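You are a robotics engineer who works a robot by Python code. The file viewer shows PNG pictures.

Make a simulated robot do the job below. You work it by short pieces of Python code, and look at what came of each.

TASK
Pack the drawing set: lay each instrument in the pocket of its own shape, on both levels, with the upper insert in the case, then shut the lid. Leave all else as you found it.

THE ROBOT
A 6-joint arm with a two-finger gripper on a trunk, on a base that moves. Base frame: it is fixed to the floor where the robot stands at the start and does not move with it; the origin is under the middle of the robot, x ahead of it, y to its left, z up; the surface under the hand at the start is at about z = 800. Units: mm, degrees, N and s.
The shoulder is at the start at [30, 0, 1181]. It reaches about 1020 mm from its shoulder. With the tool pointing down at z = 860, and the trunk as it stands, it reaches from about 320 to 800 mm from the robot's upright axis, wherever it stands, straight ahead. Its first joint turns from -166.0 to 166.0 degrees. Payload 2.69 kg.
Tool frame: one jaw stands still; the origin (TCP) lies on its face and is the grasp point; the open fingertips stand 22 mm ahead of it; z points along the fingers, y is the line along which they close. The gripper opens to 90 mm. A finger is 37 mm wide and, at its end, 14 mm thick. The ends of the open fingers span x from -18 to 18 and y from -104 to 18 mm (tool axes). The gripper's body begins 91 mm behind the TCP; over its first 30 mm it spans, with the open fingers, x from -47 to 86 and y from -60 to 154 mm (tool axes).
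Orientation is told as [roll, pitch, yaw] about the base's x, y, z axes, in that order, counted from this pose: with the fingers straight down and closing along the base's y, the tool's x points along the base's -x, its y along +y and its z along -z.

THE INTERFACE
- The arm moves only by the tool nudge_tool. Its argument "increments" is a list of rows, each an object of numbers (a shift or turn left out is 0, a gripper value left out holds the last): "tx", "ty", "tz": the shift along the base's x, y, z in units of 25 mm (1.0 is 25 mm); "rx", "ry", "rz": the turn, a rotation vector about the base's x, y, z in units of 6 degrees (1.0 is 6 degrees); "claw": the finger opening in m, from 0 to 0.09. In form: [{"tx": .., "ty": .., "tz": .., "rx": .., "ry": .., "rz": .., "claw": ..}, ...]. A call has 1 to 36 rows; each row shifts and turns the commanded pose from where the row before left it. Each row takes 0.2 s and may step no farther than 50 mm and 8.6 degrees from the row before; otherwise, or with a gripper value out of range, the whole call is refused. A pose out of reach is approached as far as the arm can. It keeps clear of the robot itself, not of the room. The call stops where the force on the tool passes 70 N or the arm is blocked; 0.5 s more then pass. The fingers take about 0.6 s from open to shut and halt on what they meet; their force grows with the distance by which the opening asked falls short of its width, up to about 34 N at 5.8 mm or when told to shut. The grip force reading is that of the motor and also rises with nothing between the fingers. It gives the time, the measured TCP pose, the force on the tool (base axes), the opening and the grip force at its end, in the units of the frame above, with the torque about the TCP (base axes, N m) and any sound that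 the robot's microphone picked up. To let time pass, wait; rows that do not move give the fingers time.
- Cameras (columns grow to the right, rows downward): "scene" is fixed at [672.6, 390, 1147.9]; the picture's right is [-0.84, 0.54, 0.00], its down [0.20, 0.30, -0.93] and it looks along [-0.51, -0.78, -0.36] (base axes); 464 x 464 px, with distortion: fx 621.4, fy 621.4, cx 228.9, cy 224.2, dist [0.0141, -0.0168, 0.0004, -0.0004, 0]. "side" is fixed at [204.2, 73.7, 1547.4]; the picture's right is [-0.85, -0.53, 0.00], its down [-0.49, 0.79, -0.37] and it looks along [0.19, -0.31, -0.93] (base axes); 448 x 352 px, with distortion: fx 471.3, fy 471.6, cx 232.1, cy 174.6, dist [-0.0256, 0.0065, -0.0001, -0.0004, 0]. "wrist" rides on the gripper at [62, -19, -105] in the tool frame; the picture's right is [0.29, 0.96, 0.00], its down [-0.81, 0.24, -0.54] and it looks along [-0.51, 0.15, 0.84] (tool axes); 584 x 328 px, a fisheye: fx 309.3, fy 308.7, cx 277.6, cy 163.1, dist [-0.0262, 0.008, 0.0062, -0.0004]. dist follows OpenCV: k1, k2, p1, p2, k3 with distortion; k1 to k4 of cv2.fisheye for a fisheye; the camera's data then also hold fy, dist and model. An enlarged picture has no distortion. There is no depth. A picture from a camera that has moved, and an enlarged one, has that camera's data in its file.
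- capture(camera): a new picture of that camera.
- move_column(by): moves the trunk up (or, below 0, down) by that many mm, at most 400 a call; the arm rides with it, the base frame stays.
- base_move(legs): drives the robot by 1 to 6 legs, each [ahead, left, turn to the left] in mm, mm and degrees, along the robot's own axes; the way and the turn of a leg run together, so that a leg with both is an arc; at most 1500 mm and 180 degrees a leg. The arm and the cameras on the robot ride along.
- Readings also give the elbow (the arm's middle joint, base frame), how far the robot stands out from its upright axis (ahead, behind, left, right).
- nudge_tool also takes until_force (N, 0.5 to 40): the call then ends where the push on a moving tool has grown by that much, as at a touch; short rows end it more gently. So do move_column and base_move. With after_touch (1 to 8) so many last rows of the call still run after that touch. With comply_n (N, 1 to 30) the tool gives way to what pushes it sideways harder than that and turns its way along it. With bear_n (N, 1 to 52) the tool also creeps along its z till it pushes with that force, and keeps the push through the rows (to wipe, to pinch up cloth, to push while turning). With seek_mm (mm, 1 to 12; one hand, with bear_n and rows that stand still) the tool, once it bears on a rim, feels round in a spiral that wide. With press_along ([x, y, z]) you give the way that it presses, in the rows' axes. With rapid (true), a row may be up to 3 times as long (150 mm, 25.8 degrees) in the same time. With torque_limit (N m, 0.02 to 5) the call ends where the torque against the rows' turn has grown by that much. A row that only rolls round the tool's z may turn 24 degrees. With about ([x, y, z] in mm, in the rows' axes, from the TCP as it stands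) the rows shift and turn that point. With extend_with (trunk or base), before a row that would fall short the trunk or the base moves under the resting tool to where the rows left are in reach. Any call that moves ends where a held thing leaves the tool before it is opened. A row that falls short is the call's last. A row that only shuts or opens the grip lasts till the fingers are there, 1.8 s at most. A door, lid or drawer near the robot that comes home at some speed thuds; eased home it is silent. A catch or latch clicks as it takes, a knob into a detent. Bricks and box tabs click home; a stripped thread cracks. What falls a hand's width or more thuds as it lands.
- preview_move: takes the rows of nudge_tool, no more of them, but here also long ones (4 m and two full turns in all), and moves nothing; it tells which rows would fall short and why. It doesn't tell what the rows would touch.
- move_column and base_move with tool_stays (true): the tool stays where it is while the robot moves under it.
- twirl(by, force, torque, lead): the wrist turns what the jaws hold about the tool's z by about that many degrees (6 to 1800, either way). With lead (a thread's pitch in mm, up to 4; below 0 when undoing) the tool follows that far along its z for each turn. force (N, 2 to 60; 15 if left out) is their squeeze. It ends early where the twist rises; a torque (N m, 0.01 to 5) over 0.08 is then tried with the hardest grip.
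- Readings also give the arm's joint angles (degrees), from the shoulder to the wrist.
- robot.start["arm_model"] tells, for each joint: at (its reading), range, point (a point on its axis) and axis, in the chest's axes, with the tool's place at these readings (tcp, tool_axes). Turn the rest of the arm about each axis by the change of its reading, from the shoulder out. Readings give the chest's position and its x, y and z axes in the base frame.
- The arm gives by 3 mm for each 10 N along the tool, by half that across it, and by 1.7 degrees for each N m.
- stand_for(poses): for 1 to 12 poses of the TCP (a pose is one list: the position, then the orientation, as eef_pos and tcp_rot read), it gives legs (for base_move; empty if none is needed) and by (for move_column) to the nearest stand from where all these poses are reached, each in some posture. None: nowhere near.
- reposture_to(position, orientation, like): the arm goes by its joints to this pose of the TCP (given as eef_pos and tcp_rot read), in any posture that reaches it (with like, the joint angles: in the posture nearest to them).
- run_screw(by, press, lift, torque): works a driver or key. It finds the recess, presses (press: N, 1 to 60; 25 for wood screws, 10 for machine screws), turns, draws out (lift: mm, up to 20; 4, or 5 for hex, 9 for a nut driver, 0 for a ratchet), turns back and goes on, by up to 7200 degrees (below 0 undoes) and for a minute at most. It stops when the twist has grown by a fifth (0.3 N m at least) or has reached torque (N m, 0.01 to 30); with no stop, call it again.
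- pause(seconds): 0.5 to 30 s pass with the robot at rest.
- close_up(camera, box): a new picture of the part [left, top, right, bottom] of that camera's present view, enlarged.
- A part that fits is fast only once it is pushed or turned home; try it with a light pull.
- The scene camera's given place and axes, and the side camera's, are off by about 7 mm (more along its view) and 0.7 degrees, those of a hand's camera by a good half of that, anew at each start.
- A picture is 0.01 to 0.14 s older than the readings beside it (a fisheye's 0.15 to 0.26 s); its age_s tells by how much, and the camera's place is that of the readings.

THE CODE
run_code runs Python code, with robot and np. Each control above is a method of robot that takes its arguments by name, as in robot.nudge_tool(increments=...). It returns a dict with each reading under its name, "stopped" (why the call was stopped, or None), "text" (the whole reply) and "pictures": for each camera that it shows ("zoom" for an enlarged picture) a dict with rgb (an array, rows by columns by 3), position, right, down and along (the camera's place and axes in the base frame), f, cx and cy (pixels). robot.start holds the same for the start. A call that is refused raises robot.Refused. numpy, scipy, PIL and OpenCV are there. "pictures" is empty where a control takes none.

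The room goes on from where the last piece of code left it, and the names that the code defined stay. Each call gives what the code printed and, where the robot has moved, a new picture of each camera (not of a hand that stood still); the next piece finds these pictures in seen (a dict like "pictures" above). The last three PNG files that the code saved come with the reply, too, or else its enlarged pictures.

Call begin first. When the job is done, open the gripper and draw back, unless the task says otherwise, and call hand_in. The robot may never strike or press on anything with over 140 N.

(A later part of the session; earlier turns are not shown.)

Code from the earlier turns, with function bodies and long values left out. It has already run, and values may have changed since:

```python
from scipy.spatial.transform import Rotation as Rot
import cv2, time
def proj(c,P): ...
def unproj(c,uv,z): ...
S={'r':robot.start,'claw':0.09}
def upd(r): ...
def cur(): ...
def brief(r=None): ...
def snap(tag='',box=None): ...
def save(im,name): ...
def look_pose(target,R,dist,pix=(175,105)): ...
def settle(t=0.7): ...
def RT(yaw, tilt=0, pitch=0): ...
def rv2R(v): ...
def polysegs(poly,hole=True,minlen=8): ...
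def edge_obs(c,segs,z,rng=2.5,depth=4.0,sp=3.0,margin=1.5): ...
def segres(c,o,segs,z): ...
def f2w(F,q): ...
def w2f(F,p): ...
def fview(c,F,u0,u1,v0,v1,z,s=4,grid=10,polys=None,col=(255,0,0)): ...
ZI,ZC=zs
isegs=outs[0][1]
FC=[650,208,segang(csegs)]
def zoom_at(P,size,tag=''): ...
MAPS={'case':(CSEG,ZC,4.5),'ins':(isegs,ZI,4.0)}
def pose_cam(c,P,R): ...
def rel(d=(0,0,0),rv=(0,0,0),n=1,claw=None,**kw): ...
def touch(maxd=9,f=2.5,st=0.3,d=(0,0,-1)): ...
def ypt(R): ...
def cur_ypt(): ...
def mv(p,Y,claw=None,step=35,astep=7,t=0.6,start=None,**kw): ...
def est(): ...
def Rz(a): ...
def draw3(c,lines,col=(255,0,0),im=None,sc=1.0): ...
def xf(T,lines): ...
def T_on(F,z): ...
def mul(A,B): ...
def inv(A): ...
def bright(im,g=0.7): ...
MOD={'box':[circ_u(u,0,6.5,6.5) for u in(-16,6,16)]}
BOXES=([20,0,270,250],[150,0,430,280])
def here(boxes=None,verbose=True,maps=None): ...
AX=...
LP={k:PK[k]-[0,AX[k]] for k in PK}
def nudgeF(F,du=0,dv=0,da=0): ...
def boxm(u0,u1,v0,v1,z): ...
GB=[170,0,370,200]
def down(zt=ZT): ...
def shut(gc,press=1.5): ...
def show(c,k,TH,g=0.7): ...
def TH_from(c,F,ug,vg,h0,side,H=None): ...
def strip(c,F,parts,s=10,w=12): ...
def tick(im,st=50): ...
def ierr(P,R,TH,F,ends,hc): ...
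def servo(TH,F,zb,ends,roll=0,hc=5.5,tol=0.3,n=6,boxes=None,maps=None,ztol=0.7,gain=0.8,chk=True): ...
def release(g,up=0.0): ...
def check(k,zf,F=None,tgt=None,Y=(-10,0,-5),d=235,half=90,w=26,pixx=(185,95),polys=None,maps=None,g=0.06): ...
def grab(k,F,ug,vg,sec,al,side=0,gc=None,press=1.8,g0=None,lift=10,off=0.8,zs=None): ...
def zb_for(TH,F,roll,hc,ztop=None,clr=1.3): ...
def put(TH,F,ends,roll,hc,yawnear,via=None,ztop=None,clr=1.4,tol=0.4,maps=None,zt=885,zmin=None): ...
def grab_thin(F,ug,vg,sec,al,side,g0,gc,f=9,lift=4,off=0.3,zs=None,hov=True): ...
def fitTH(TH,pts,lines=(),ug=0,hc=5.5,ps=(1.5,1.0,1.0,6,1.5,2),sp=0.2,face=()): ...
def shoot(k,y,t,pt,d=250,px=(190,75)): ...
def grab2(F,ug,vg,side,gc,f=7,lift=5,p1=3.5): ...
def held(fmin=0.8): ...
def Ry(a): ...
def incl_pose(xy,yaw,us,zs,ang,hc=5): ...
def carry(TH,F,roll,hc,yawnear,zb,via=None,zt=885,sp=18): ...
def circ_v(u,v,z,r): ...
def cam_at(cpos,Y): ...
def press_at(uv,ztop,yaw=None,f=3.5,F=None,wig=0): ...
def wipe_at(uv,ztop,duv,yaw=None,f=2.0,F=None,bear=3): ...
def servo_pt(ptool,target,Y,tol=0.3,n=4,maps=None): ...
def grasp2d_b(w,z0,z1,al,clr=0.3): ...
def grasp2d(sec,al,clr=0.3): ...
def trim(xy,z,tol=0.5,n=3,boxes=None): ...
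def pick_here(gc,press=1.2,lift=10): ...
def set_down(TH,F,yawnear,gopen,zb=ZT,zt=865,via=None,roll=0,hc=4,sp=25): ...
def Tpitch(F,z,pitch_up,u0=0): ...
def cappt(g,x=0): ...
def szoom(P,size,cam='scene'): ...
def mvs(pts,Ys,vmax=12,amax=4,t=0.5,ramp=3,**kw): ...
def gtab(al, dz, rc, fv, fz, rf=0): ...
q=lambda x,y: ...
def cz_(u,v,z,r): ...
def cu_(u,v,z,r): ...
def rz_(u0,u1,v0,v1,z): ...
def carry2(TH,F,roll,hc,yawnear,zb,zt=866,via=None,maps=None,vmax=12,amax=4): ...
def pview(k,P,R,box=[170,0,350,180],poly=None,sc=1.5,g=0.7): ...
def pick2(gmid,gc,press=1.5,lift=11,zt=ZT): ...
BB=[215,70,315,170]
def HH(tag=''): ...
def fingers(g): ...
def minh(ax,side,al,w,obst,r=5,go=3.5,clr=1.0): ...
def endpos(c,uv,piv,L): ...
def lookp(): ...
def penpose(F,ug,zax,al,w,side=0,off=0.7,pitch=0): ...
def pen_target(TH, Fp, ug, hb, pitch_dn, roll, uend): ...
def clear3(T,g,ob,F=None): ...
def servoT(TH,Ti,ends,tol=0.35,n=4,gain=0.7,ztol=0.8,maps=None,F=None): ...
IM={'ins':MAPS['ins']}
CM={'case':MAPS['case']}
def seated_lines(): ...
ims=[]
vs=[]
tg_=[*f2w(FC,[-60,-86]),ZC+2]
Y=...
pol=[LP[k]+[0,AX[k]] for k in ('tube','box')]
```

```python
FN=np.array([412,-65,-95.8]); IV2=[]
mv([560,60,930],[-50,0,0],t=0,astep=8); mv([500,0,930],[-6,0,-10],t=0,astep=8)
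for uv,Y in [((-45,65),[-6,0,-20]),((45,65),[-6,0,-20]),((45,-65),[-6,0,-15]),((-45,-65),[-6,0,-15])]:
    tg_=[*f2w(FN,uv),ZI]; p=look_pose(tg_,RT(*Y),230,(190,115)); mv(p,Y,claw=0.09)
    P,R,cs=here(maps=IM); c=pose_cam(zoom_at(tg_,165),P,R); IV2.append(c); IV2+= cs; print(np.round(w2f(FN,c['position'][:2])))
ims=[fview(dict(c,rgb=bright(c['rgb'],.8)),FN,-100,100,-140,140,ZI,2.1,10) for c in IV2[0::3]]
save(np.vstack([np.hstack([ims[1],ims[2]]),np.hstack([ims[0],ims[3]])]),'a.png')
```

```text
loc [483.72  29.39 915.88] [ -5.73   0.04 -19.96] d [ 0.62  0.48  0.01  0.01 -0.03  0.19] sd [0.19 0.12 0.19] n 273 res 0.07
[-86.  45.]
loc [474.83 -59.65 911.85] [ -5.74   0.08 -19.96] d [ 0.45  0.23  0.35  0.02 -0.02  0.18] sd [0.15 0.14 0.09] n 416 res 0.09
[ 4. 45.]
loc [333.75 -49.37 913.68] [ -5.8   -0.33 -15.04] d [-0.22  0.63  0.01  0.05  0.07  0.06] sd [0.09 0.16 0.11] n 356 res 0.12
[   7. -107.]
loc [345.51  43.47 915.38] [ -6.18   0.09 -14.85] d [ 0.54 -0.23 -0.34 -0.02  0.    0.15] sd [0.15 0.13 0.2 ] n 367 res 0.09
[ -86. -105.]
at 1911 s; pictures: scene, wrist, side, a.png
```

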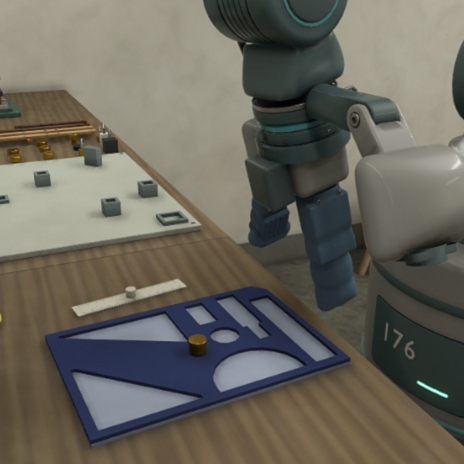

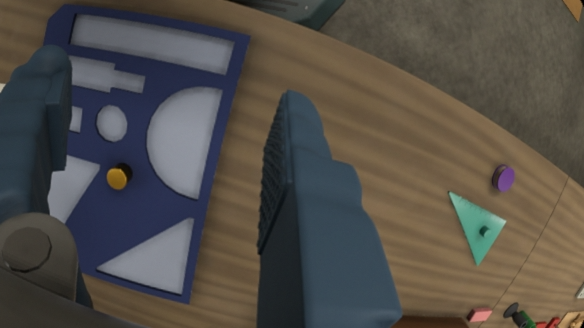

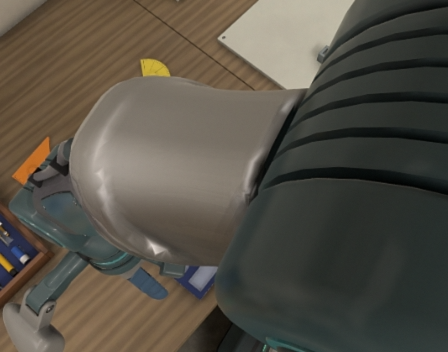

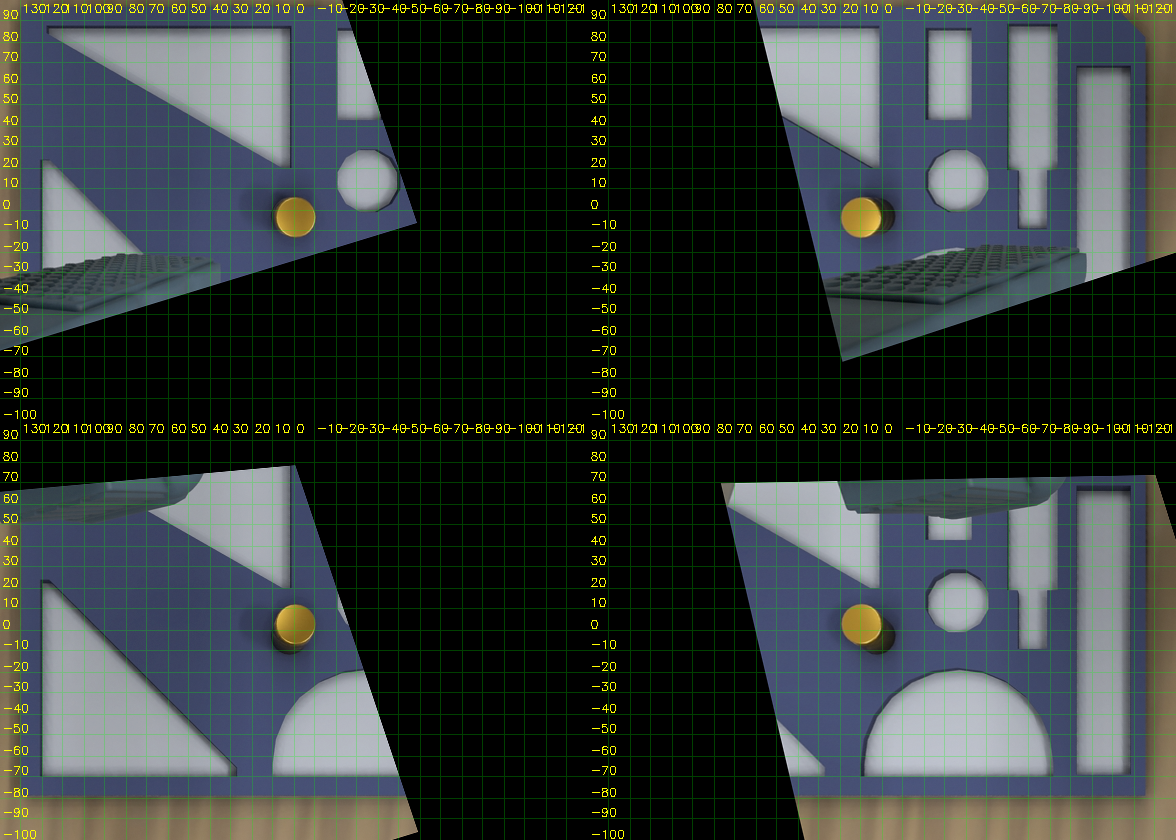

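```python
IP={'gtri':[(87.1,117.6),(87.1,1.4),(20.5,1.4),(20.5,4.8),(83.3,117.6)],
'eraser':[(86.2,-21.9),(86.2,-42.9),(42.9,-42.9),(42.9,-21.9)],
'sand':[(88,-60),(88,-83.3),(19,-83.3),(19,-78.6),(-8.6,-78.6),(-8.6,-65.2),(19,-65.2),(19,-60)],
'ruler':[(68.6,-92.9),(68.6,-118.6),(-68.6,-118.6),(-68.6,-92.9)],
'otri':[(23.8,120.5),(23.8,116.7),(-65.7,27.1),(-69.5,27.1),(-69.5,120.5)]}
def fitpoly(poly,F,views,z,dep=4.0,rng=2.0,minlen=3.2):
    poly=np.array(poly,float); a=poly; b=np.roll(poly,-1,0); area=np.sum(a[:,0]*b[:,1]-a[:,1]*b[:,0]); n=len(a)
    sgs=np.array([[p,q] if area>0 else [q,p] for p,q in zip(a,b)]); acc=[[] for _ in range(n)]
    for c in views:
        o=edge_obs(c,f2w(F,sgs),z,rng=rng,depth=dep,sp=1.0,margin=1.0)
        if len(o):
            for k,p in zip(o[:,0].astype(int),w2f(F,unproj(c,o[:,1:],z))): acc[k].append(p)
    Ls=[]; info=[]
    for k in range(n):
        p,q=a[k],b[k]; L=np.linalg.norm(q-p); e=(q-p)/L; nn=np.array([-e[1],e[0]]); P=np.array(acc[k]); o=sl=0; sd=0
        if len(P)>=4:
            s=(P-(p+q)/2)@e; t=(P-(p+q)/2)@nn; o=np.median(t)
            if L>30:
                w=np.ones(len(s))
                for it in range(6): sl,o=np.polyfit(s,t,1,w=w); r=t-sl*s-o; w=1/np.sqrt(1+(r/0.15)**2)
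            sd=np.median(np.abs(t-sl*s-o))
        m=(p+q)/2+o*nn; e2=e+sl*nn; Ls.append((m,e2/np.linalg.norm(e2))); info.append((len(P),round(float(sd),2),round(float(np.degrees(np.arctan2(e2[1],e2[0]))),2)))
    out=[]
    for k in range(n):
        (m1,e1),(m2,e2)=Ls[k-1],Ls[k]; t=np.linalg.solve(np.c_[e1,-e2],m2-m1); out.append(m1+t[0]*e1)
    return np.array(out),info
IP2={}
for k,v in IP.items():
    p1,_=fitpoly(v,FN,IV2,ZI); IP2[k],info=fitpoly(p1,FN,IV2,ZI,rng=1.0); print(k,np.round(IP2[k],2).tolist(),info)
B=lambda c:dict(c,rgb=bright(c['rgb'],.75))
row=[fview(B(IV2[5]),FN,75,105,110,140,ZI,10,5),fview(B(IV2[6]),FN,75,105,-135,-105,ZI,10,5),fview(B(IV2[0]),FN,-90,-60,110,140,ZI,10,5),fview(B(IV2[9]),FN,-90,-60,-135,-105,ZI,10,5)]
row2=[fview(B(IV2[i]),FN,-15,15,-15,15,824,10,5) for i in (0,3,6,9)]
save(np.vstack([np.hstack(row),np.hstack(row2)]),'a.png')
save(np.hstack([fview(B(IV2[9]),FN,-78,36,-88,16,ZI,7,5)]),'b.png')
```

```text
gtri [[87.81, 117.8], [87.76, 1.17], [19.98, 1.21], [19.98, 5.53], [84.18, 117.8]] [(405, 0.02, -90.03), (253, 0.03, 179.97), (18, 0.02, 90.0), (663, 0.02, 60.24), (6, 0.02, 0.0)]
eraser [[86.74, -20.8], [86.74, -42.72], [42.89, -42.71], [42.89, -20.78]] [(68, 0.02, -90.0), (185, 0.02, 179.99), (143, 0.02, 90.0), (278, 0.03, -0.04)]
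sand [[88.73, -59.67], [88.73, -83.62], [18.94, -83.61], [18.94, -78.61], [-8.99, -78.61], [-8.99, -65.2], [18.93, -65.2], [18.93, -59.71]] [(46, 0.02, -90.0), (283, 0.02, 179.99), (17, 0.01, 90.0), (127, 0.03, 180.0), (34, 0.02, 90.0), (1, 0.0, 0.0), (22, 0.03, 90.0), (28, 0.01, 0.03)]
ruler [[68.77, -92.9], [68.77, -118.6], [-68.86, -118.6], [-68.86, -92.9]] [(100, 0.02, -90.0), (0, 0.0, 180.0), (85, 0.02, 90.0), (0, 0.0, 0.0)]
otri [[23.99, 120.86], [23.99, 116.49], [-65.36, 27.21], [-69.84, 27.21], [-69.83, 120.91]] [(10, 0.01, -90.0), (521, 0.03, -135.02), (10, 0.04, 180.0), (464, 0.02, 89.99), (397, 0.03, -0.03)]
at 1911 s; pictures: a.png, b.png
```

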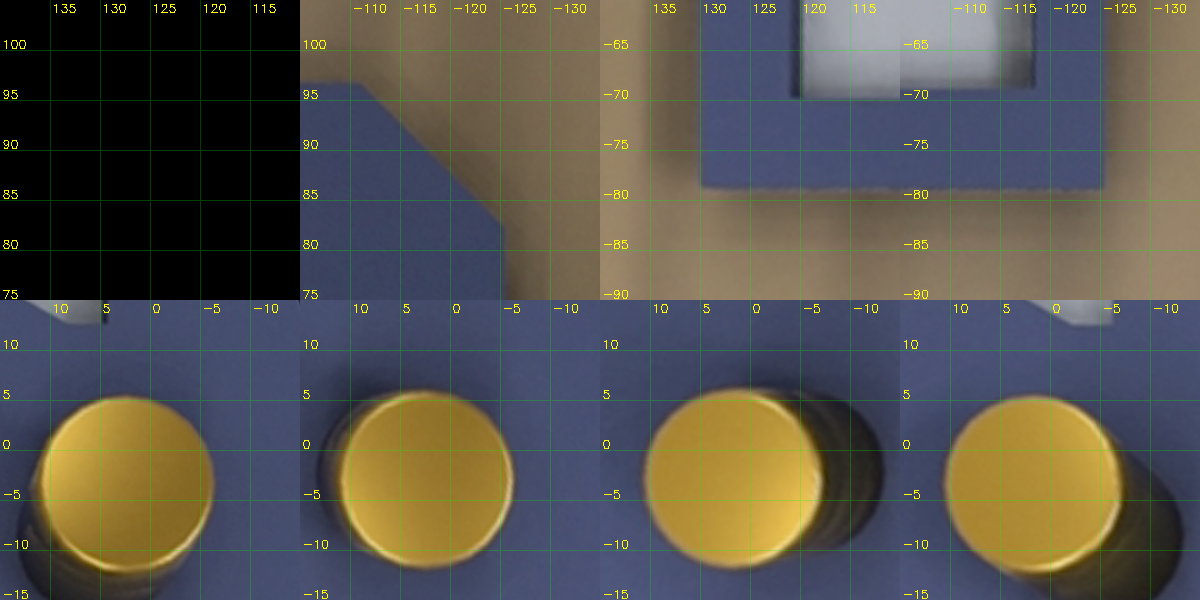

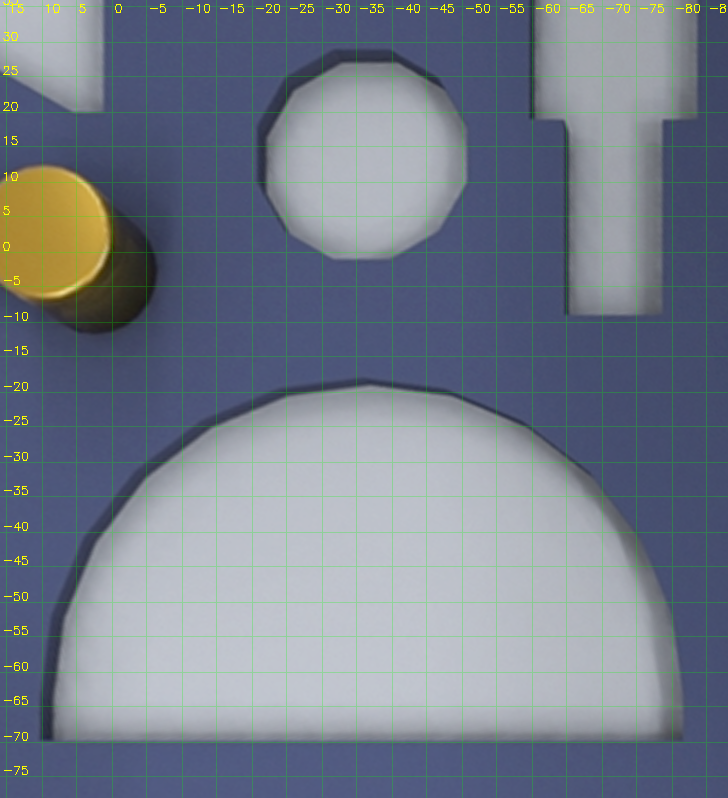

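```python
o=np.array([8.95,2.25]); FN0=nudgeF(FN,*o)
IPK={k:np.round(v,2)-o for k,v in IP2.items()}
IPK['ruler']=np.array([(68.8,-92.55),(68.8,-118.5),(-68.85,-118.5),(-68.85,-92.55)])-o
IPK['sand']=np.array([(88.73,-59.68),(88.73,-83.62),(18.94,-83.62),(18.94,-78.61),(-8.99,-78.61),(-8.99,-64.68),(18.94,-64.68),(18.94,-59.68)])-o
a=np.radians(np.arange(15,360,30)); IPK['purple']=np.c_[14.0+15.5*np.cos(a),-35.75+15.5*np.sin(a)]-o
a=np.radians(np.arange(-90,91,15)); IPK['prot']=np.vstack([np.c_[-63.9+46*np.cos(a),-35.7+46*np.sin(a)],[[-69.85,10.3],[-69.85,-81.7]]])-o
for k in ('ruler','sand','purple','prot'):
    p2,info=fitpoly(IPK[k],FN0,IV2,ZI,rng=1.5); print(k,np.round(p2-IPK[k],1).tolist(),[i[0] for i in info])
OUT=np.array([(87.75,127.75),(87.75,-113.2),(73.2,-127.75),(-87.75,-127.75),(-87.75,127.75)]); KN=np.array([-3.0,2.2])-o
ISEG=np.array([s for k in IPK for s in polysegs(IPK[k],True,6)]); print(ISEG.shape)
MAPS['ins']=(f2w(FN0,ISEG),ZI,4.0); IM=['ins']; CM=['case']
P,R,cs=here(maps=IM)
Fk=np.array([*f2w(FN0,KN),-5.8]); al=6; H=22*np.cos(np.radians(al))+0.4
xy=f2w(Fk,[0,9-(H-15)*np.tan(np.radians(al))+0.7]); pg=np.array([*xy,ZI+H]); Yg=[-5.8,al,0]
mv(pg+[0,0,45],Yg,claw=0.026); P,R=servo_pt(np.zeros(3),pg+[0,0,18],Yg,tol=0.5,n=2,maps=IM)
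r=rel((0,0,-15.5),n=10,until_force=2.5); print(r['stopped']); r=touch(5,f=1.8); settle(0.5); P,R,cs=here(maps=IM); print(np.round(P-pg,1))
MOD['knob']=[cz_(0,0,15.4,8.9),cz_(0,0,0,8.9)]
c=pose_cam(snap('',GB),P,R); save(draw3(dict(c,rgb=bright(c['rgb'],.7)),xf(T_on(Fk,ZI),MOD['knob'])),'a.png')
```

```text
ruler [[-0.0, 0.0], [-0.0, 0.0], [-0.0, 0.0], [-0.0, 0.0]] [100, 0, 84, 0]
sand [[0.0, 0.0], [0.0, -0.0], [0.0, 0.0], [0.0, -0.0], [-0.0, -0.0], [-0.0, 0.0], [0.0, 0.0], [0.0, -0.0]] [46, 283, 17, 127, 33, 1, 18, 27]
purple [[-0.1, 0.0], [-0.0, 0.0], [-0.0, 0.0], [-0.0, 0.0], [-0.1, -0.0], [-0.0, 0.1], [-0.0, 0.1], [-0.0, 0.0], [-0.1, 0.1], [-0.0, 0.1], [-0.1, 0.0], [-0.1, 0.0]] [56, 72, 72, 53, 39, 24, 44, 48, 44, 32, 38, 23]
prot [[0.1, 0.1], [-0.1, 0.1], [0.4, 0.3], [0.0, 0.0], [-0.1, -0.2], [-0.1, -0.1], [-0.1, 0.1], [-0.1, -0.1], [-0.1, -0.0], [-0.0, -0.1], [-0.0, -0.1], [0.0, -0.1], [0.2, -0.1], [-0.0, -0.1], [-0.0, 0.1]] [47, 20, 0, 0, 8, 57, 92, 48, 48, 84, 84, 84, 33, 528, 5]
(45, 2, 2)
loc [345.46  43.44 915.53] [ -6.18   0.11 -14.84] d [ 0.49 -0.26 -0.19  0.   -0.01  0.15] sd [0.14 0.13 0.19] n 538 res 0.11
  pt err [1.13 0.06 0.29] (371, 0.18)
None
loc [417.07 -52.63 830.06] [-5.5   6.16  0.04] d [-0.45  1.3   0.61  0.02 -0.02  0.16] sd [0.03 0.03 0.03] n 352 res 0.19
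[ 1.7  0.7 -0.3]
at 1924 s; pictures: scene, wrist, side, a.png
```

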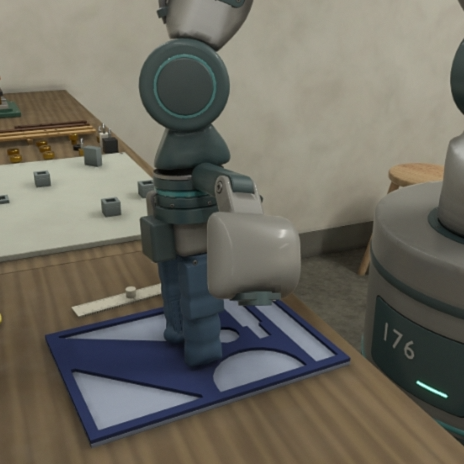

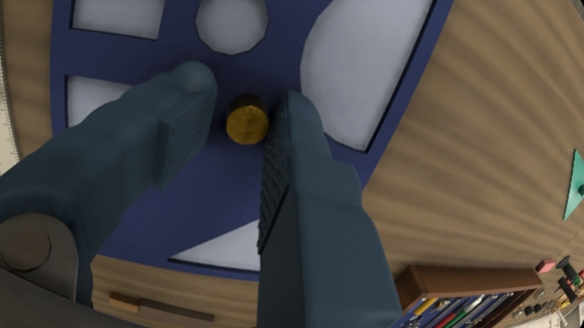

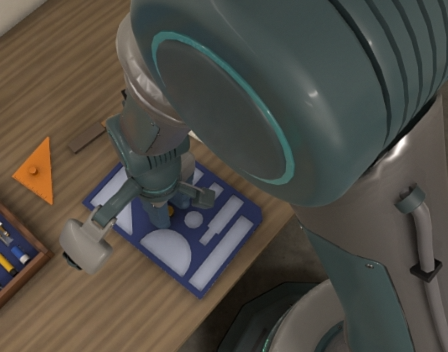

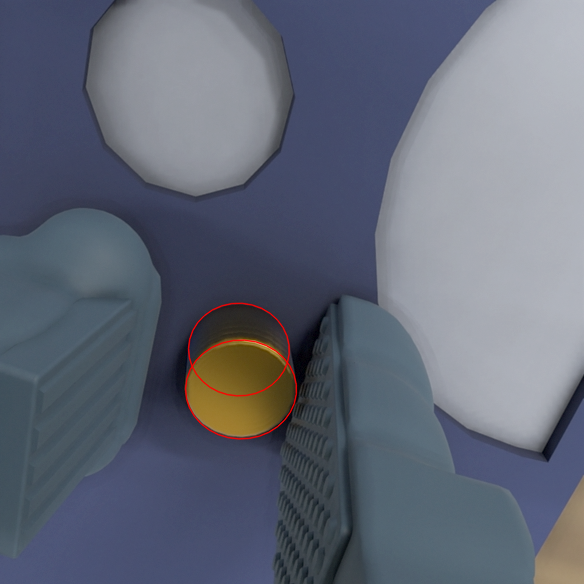

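```python
def locate2(cs,P0,R0,mp,rngs=(4,2,1,1),ps=(2,2,2,2,2,2)):
    sg,z,dep=mp; x=np.zeros(6); PS=np.array(ps,float)
    for rng in rngs:
        ob=[]
        for c in cs:
            cc=pose_cam(c,P0+x[:3],rv2R(x[3:])@R0); o=edge_obs(cc,sg,z,rng=rng,depth=dep,sp=2.0)
            if len(o): ob.append((c,o,np.linalg.norm(unproj(cc,o[:,1:],z)-cc['position'],axis=1)/c['f']))
        n=sum(len(o[1]) for o in ob)
        if n<12: print('few',n); break
        def res(x): return np.concatenate([segres(pose_cam(c,P0+x[:3],rv2R(x[3:])@R0),o,sg,z)/np.maximum(0.12,0.5*m) for c,o,m in ob])
        for it in range(10):
            r=res(x); w=1/np.sqrt(1+(r/max(0.6,12/(1+it*it)))**2)/np.sqrt(max(1,n/200))
            J=np.stack([(res(x+1e-3*np.eye(6)[j])-r)/1e-3 for j in range(6)],1)*w[:,None]
            Hh=J.T@J+np.diag(1/PS**2); x=x-np.linalg.solve(Hh,J.T@(r*w)+x/PS**2)
    print('loc2',np.round(x,2),'sd',np.round(np.sqrt(np.diag(np.linalg.inv(Hh))),2),'n',n,'res',round(float(np.median(abs(r))),2))
    return P0+x[:3],rv2R(x[3:])@R0
def meanF(t=1.0):
    r=upd(robot.pause(seconds=t)); return r['text'].split('mean force: ')[1].split('\n')[0], r['torque']
rel((-1.5,-0.8,0.3),n=2); f0=meanF()
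upd(robot.nudge_tool(increments=[{'claw':0.021},{},{'claw':0.008},{},{},{}])); settle(0.5); HH('shut')
P1,R1,cs=here(maps=IM); S['gheld']=S['r']['finger_gap']; S['stop']=None
r=rel((0,0,12),n=8); S['stop']=r['stopped']; print(f0,meanF()); HH('lift'); held()
IB=[[20,0,270,250],[150,0,430,280],[300,0,584,284]]; MI=MAPS['ins']
Ph,Rh=locate2([snap('',b) for b in IB],P1,R1,MI); THi=mul(inv((Ph,Rh)),T_on(FN0,ZI))
Pn,Rn=est(); Tn=mul((Pn,Rn),THi); print(Tn[0],Rot.from_matrix(Tn[1]@Rz(FN0[2]).T).as_rotvec(degrees=True))
```

```text
shut H 29.5 xy [414.4 -53.3] gap 16.7 gf 30.7 F [-0.1, -0.7, 0.3] stop 
loc [415.17 -54.61 830.06] [-5.18  6.3  -0.06] d [ 0.76 -1.3   0.23 -0.    0.05  0.46] sd [0.03 0.03 0.04] n 360 res 0.19
('[-0.11, 0.34, 0.34]', [0.01, 0.04, -0.02]) ('[-0.14, 0.02, -1.24]', [0.03, 0.01, -0.02])
lift H 41.7 xy [414. -53.] gap 16.7 gf 30.0 F [-0.4, -0.4, -0.7] stop 
loc2 [-0.02 -0.01  0.04  0.01 -0.01  0.02] sd [0.03 0.05 0.04 0.05 0.02 0.03] n 657 res 0.21
[412.0174391  -72.56045888 820.04685419] [-0.09670707 -0.00287918 -0.51113519]
at 1931 s; pictures: scene, wrist, side, 3163_zoom.png, 3164_zoom.png, 3165_zoom.png
```

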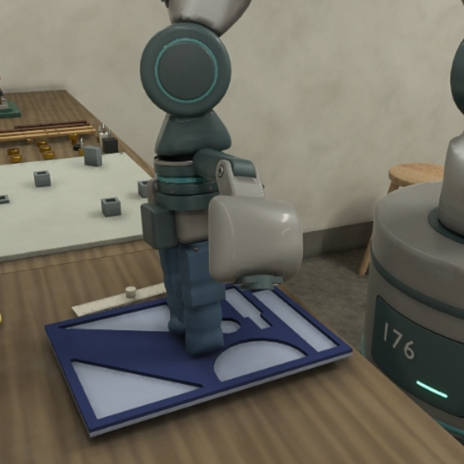

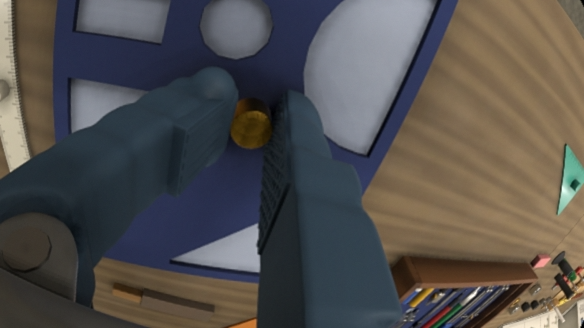

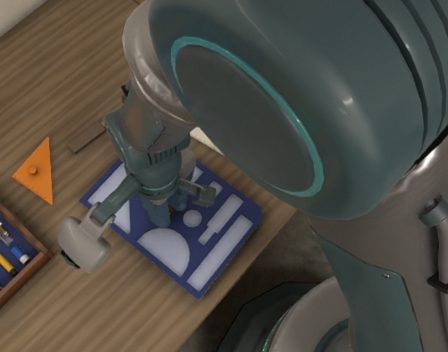

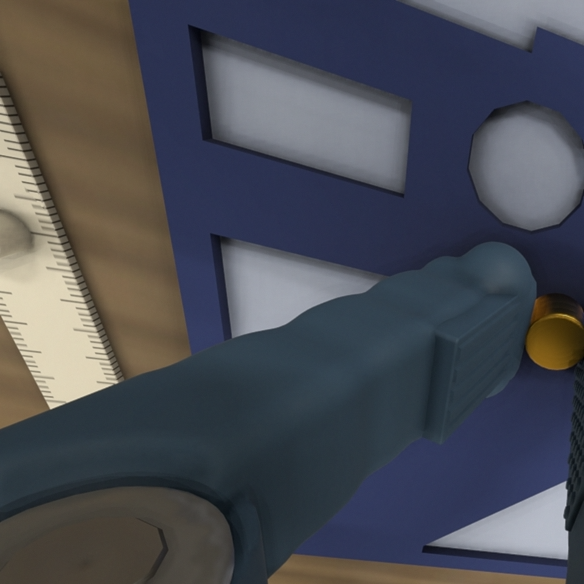

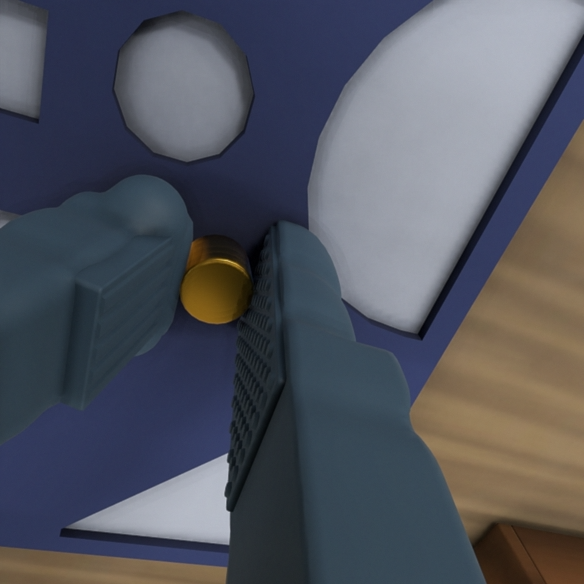

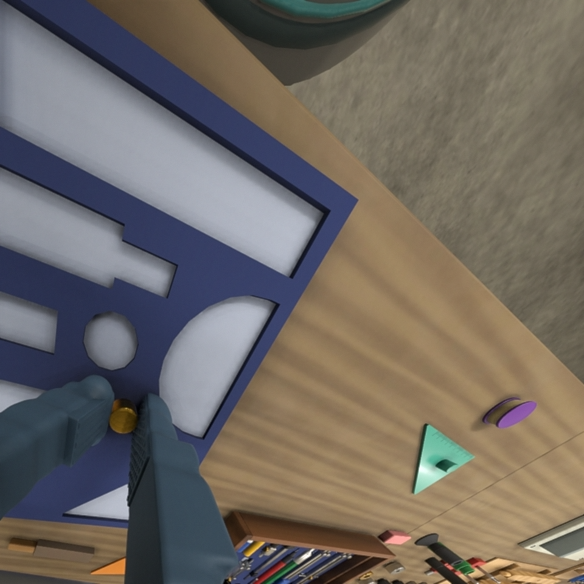

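```python
import inspect
brief(); print(cur_ypt()); print(THi); print('FN0',FN0,'FC',FC,'KN',KN); print('OUT',np.round(OUT,1).tolist())
for k,v in IPK.items(): print(k,np.round(np.array(v),1).tolist())
print(MOD.keys()); print(MAPS.keys()); print(IB,GB,BB,BOXES); print(S['r']['text'])
```

```text
t 1930.8 pos [414.2, -52.7, 841.9] rot [6.2, 0.0, -5.6] F [-0.4, -0.4, -0.7] T [0.03, 0.01, -0.02] gap 16.7 gf 30.0 stop None
[-5.6  6.2 -0. ]
(array([  0.0392132 , -21.89764148,  19.71706294]), array([[ 1.11989416e-02, -9.99936905e-01,  8.77484011e-04],
       [-9.93874763e-01, -1.10345535e-02,  1.09959969e-01],
       [-1.09943349e-01, -2.10354448e-03, -9.93935629e-01]]))
FN0 [413.33402774 -74.13155901 -95.8       ] FC [650, 208, np.float64(-9.598805468835902)] KN [-11.95  -0.05]
OUT [[87.8, 127.8], [87.8, -113.2], [73.2, -127.8], [-87.8, -127.8], [-87.8, 127.8]]
gtri [[78.9, 115.6], [78.8, -1.1], [11.0, -1.0], [11.0, 3.3], [75.2, 115.6]]
eraser [[77.8, -23.0], [77.8, -45.0], [33.9, -45.0], [33.9, -23.0]]
sand [[79.8, -61.9], [79.8, -85.9], [10.0, -85.9], [10.0, -80.9], [-17.9, -80.9], [-17.9, -66.9], [10.0, -66.9], [10.0, -61.9]]
ruler [[59.8, -94.8], [59.8, -120.8], [-77.8, -120.8], [-77.8, -94.8]]
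otri [[15.0, 118.6], [15.0, 114.2], [-74.3, 25.0], [-78.8, 25.0], [-78.8, 118.7]]
purple [[20.0, -34.0], [16.0, -27.0], [9.1, -23.0], [1.0, -23.0], [-5.9, -27.0], [-9.9, -34.0], [-9.9, -42.0], [-5.9, -49.0], [1.0, -53.0], [9.1, -53.0], [16.0, -49.0], [20.0, -42.0]]
prot [[-72.8, -84.0], [-60.9, -82.4], [-49.8, -77.8], [-40.3, -70.5], [-33.0, -61.0], [-28.4, -49.9], [-26.8, -38.0], [-28.4, -26.0], [-33.0, -15.0], [-40.3, -5.4], [-49.8, 1.9], [-60.9, 6.5], [-72.8, 8.0], [-78.8, 8.0], [-78.8, -84.0]]
dict_keys(['box', 'compass', 'dividers', 'red', 'bar', 'nib', 'tube', 'drop', 'bow', 'brass', 'eraser', 'green', 'sand', 'knob'])
dict_keys(['case', 'ins'])
[[20, 0, 270, 250], [150, 0, 430, 280], [300, 0, 584, 284]] [170, 0, 370, 200] [215, 70, 315, 170] ([20, 0, 270, 250], [150, 0, 430, 280])
t: 1930.8
eef_pos: [414.2, -52.7, 841.9]
tcp_rot: [6.2, 0.0, -5.6]
ft_force: [-0.4, -0.4, -0.7]
mean force: [-0.14, 0.02, -1.24]
torque: [0.03, 0.01, -0.02]
finger_gap: 16.7
grasp_force: 30.0
joint angles: [11.6, 24.2, 0.0, 132.2, 14.8, 24.9, -19.5]
elbow: [228.2, -39.8, 1407.7]
trunk travel left (down, up): [-123.0, 417.0]
robot x, y, heading: [-1.0, 0.2, -0.1]
stands out: [487.0, 270.0, 270.0, 270.0]
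chest position: [2.8, 0.1, 1052.9]
chest axes: [[1.0, 0.0, -0.0025], [0.0, 1.0, 0.0004], [0.0025, -0.0004, 1.0]]
at 1931 s; pictures: none, as the robot has not moved
```

```python
a=robot.capture(camera='scene')['pictures']['scene']; b=robot.capture(camera='side')['pictures']['side']; w=snap()
from PIL import Image
Image.fromarray(a['rgb']).resize((928,928),Image.BICUBIC).save('/tmp/a.png'); Image.fromarray(b['rgb']).resize((896,704),Image.BICUBIC).save('/tmp/b.png'); Image.fromarray(w['rgb']).resize((1168,656),Image.BICUBIC).save('/tmp/c.png')
```

```text
at 1931 s; pictures: a.png, b.png, c.png
```

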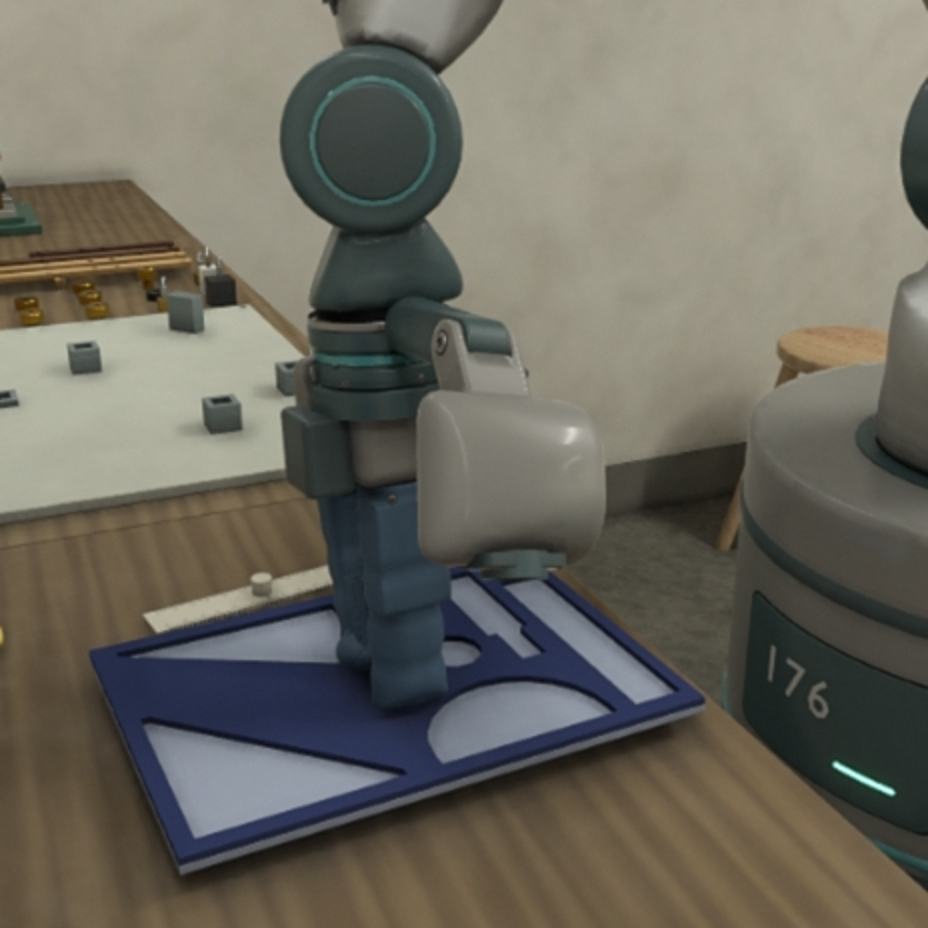

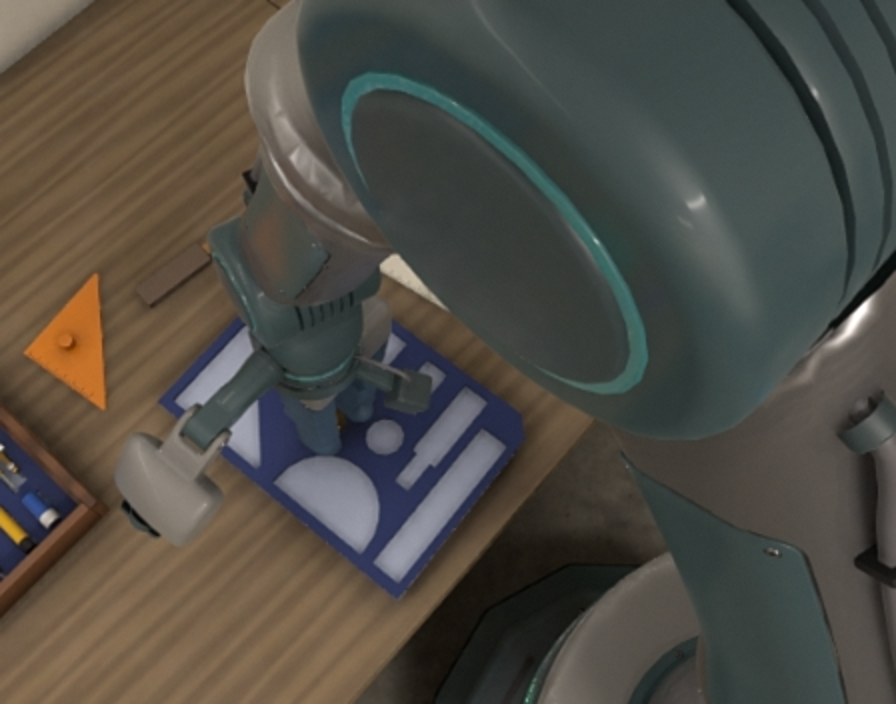

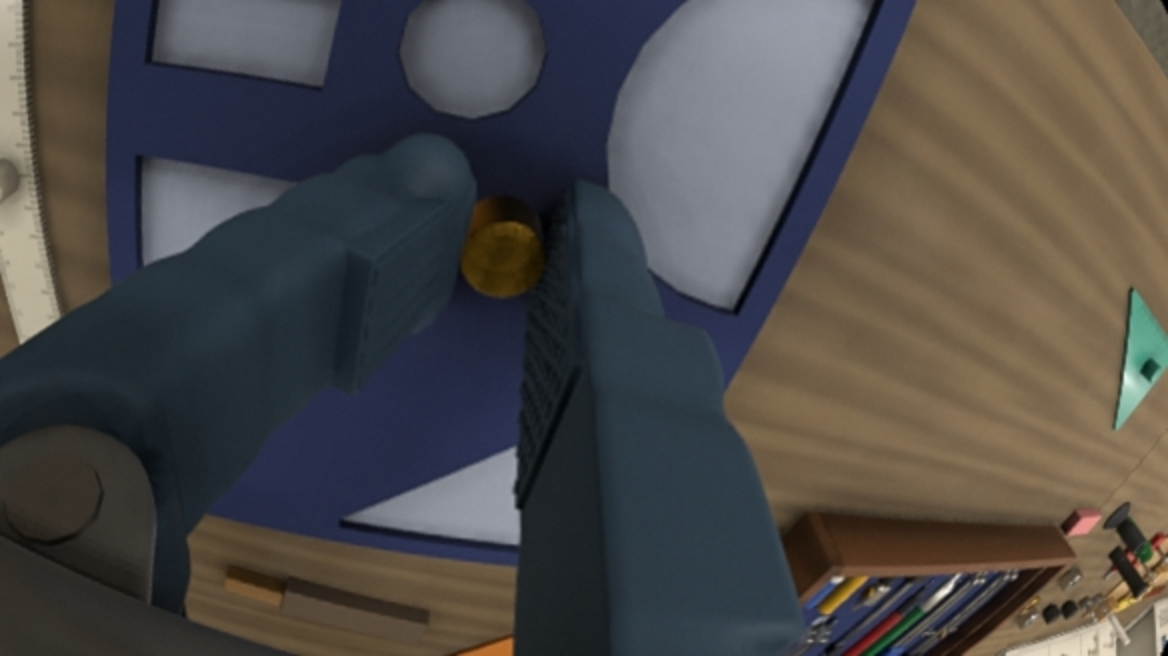

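```python
FI=nudgeF(FC,-1.95,2.5); print(FI)
T=mul(T_on(FI,830.7),inv(THi)); print(T[0],ypt(T[1]))
YI=ypt(T[1]); p0=cur()[0]
S['stop']=None
mvs([[p0[0],p0[1],882]],[cur_ypt()],vmax=8); held(); brief()
mvs([[480,90,882]],[YI],vmax=10,amax=3.5); held(); brief()
```

```text
[648.49417142 210.79015776  -9.59880547]
[629.14549804 213.89909642 852.70532094] [ 8.10428603e+01  6.31301043e+00 -5.02761368e-02]
t 1933.3 pos [413.8, -53.3, 881.6] rot [6.2, 0.0, -5.6] F [0.4, -0.5, -0.1] T [-0.02, -0.01, -0.02] gap 8.1 gf 0.1 stop stopped in row 9: the held thing left the tool; the commanded pose is now the measured one
Traceback (most recent call last):
  File "code208", line 5, in <module>
    mvs([[p0[0],p0[1],882]],[cur_ypt()],vmax=8); held(); brief()
                                                 ~~~~^^
  File "code67", line 5, in held
    raise RuntimeError(f"grip lost: gap {r['finger_gap']} force {r['grasp_force']}")
RuntimeError: grip lost: gap 8.1 force 0.0
at 1934 s; pictures: scene, wrist, side
```

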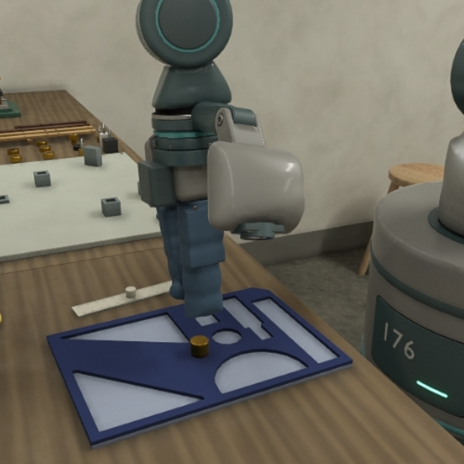

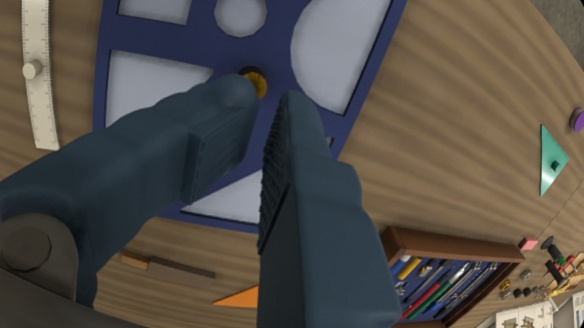

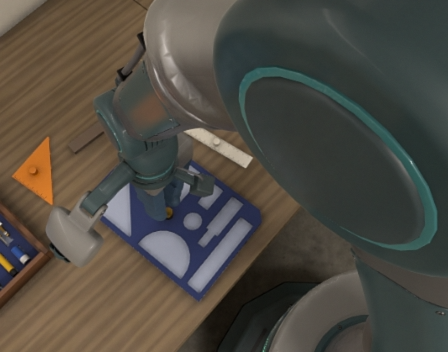

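```python
S['gheld']=None; S['stop']=None
print([ (j['range']) for j in robot.start['arm_model']['joints']] if 'joints' in robot.start['arm_model'] else robot.start['arm_model'])
mv([430,-40,930],[-5.6,0,0],claw=0.018)
P,R,cs=here(maps=['case'])
save(cv2.resize(snap()['rgb'],None,fx=2,fy=2,interpolation=cv2.INTER_CUBIC),'/tmp/a.png')
```

```text
{'at': [49.31, 22.39, 0.0, 123.16, 0.02, 34.38, -49.34], 'range': [[-164.0, 164.0], [-84.0, 118.0], [0.0, 0.0], [2.0, 147.0], [-164.0, 164.0], [-115.0, 115.0], [-172.0, 172.0]], 'point': [[28.1, 1.7, -172.4], [27.8, 2.0, 0.7], [57.8, -33.0, 113.3], [151.7, -142.3, 361.2], [217.3, -218.5, 285.0], [311.6, -328.1, 75.4], [311.8, -328.3, 5.4]], 'axis': [[0.0018, -0.0017, -1.0], [0.7583, 0.6519, 0.0003], [0.0, 0.0, 0.0], [0.7583, 0.6519, 0.0003], [0.3703, -0.4304, -0.8232], [0.7585, 0.6517, 0.0005], [0.0028, -0.0025, -1.0]], 'slides': [False, False, False, False, False, False, False], 'tcp': [312.2, -328.7, -162.6], 'tool_axes': [[-1.0, -0.0001, -0.0028], [-0.0001, 1.0, -0.0025], [0.0028, -0.0025, -1.0]]}
loc [429.91 -39.16 928.92] [-5.55  0.07 -0.16] d [-0.59  0.13 -0.36 -0.01  0.06  0.1 ] sd [0.41 0.39 0.4 ] n 25 res 0.96
at 1935 s; pictures: scene, wrist, side, a.png
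```

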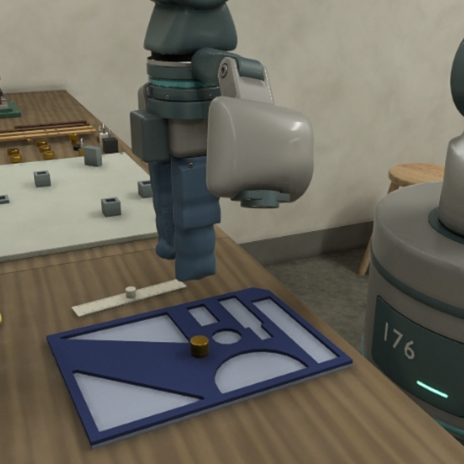

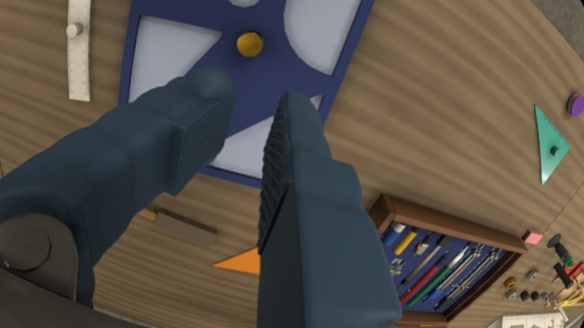

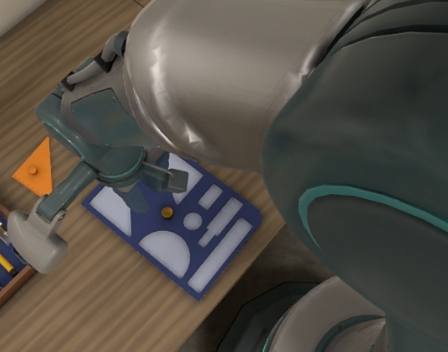

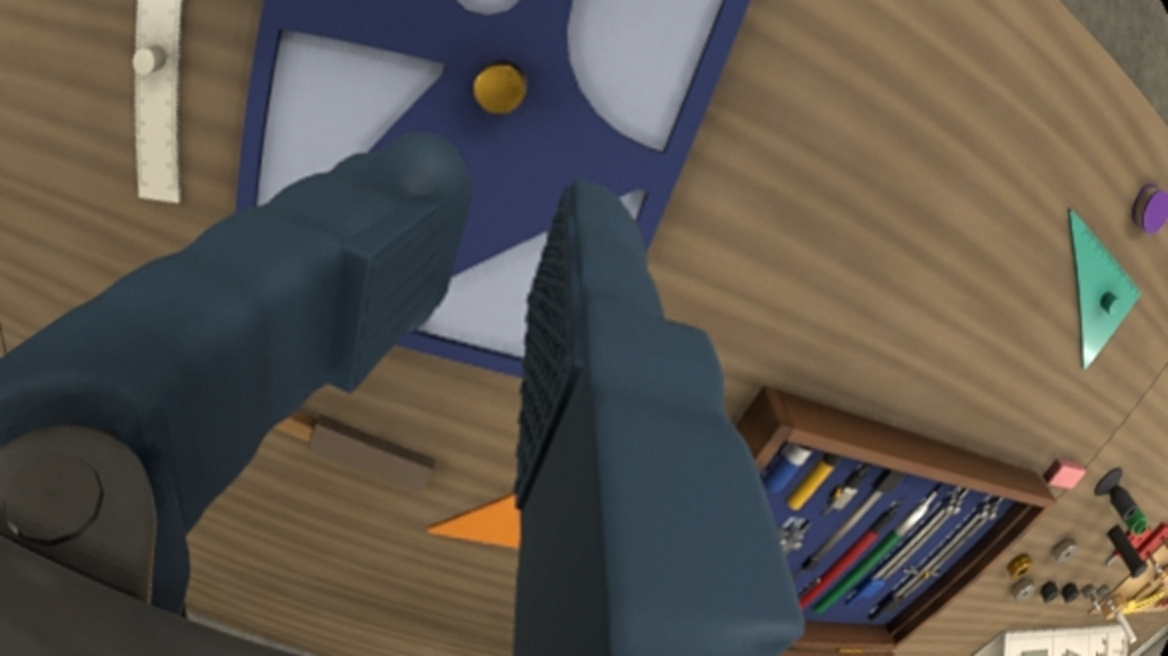

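```python
mv([504,133,1020],[60,0,0]); mv([504,133,1020],[146.8,-21,0]); brief()
P,R=est()
cA=szoom(P+R@[0,-10,0],80); 
def tview(c,P,R,y,x0=-35,x1=35,z0=-30,z1=32,s=12):
    X=x0+(np.arange(int((x1-x0)*s))+.5)/s; Z=z0+(np.arange(int((z1-z0)*s))+.5)/s
    XX,ZZ=np.meshgrid(X,Z); W=np.stack([XX,np.full_like(XX,y),ZZ],-1)@R.T+P
    uv=proj(c,W).astype(np.float32); im=bright(cv2.remap(c['rgb'],uv[...,0],uv[...,1],cv2.INTER_CUBIC),0.6).copy()
    for x in range(int(np.ceil(x0/5)*5),x1,5):
        cv2.line(im,(int((x-x0)*s),0),(int((x-x0)*s),12),(255,0,0),1); cv2.putText(im,str(x),(int((x-x0)*s)-8,26),0,0.4,(255,255,0))
        for z in range(int(np.ceil(z0/5)*5),z1,5): cv2.circle(im,(int((x-x0)*s),int((z-z0)*s)),1,(255,0,0),-1)
    for z in range(int(np.ceil(z0/5)*5),z1,5): cv2.putText(im,str(z),(2,int((z-z0)*s)+4),0,0.4,(255,255,0))
    return im
save(tview(cA,P,R,0),'/tmp/a.png'); save(tview(cA,P,R,-25),'/tmp/b.png')
```

```text
t 1942.1 pos [502.3, 133.5, 1018.2] rot [-21.0, -0.4, 146.8] F [0.5, 0.4, -0.1] T [-0.03, 0.0, 0.0] gap 18.1 gf 0.0 stop None
at 1942 s; pictures: scene, wrist, side, a.png, b.png
```

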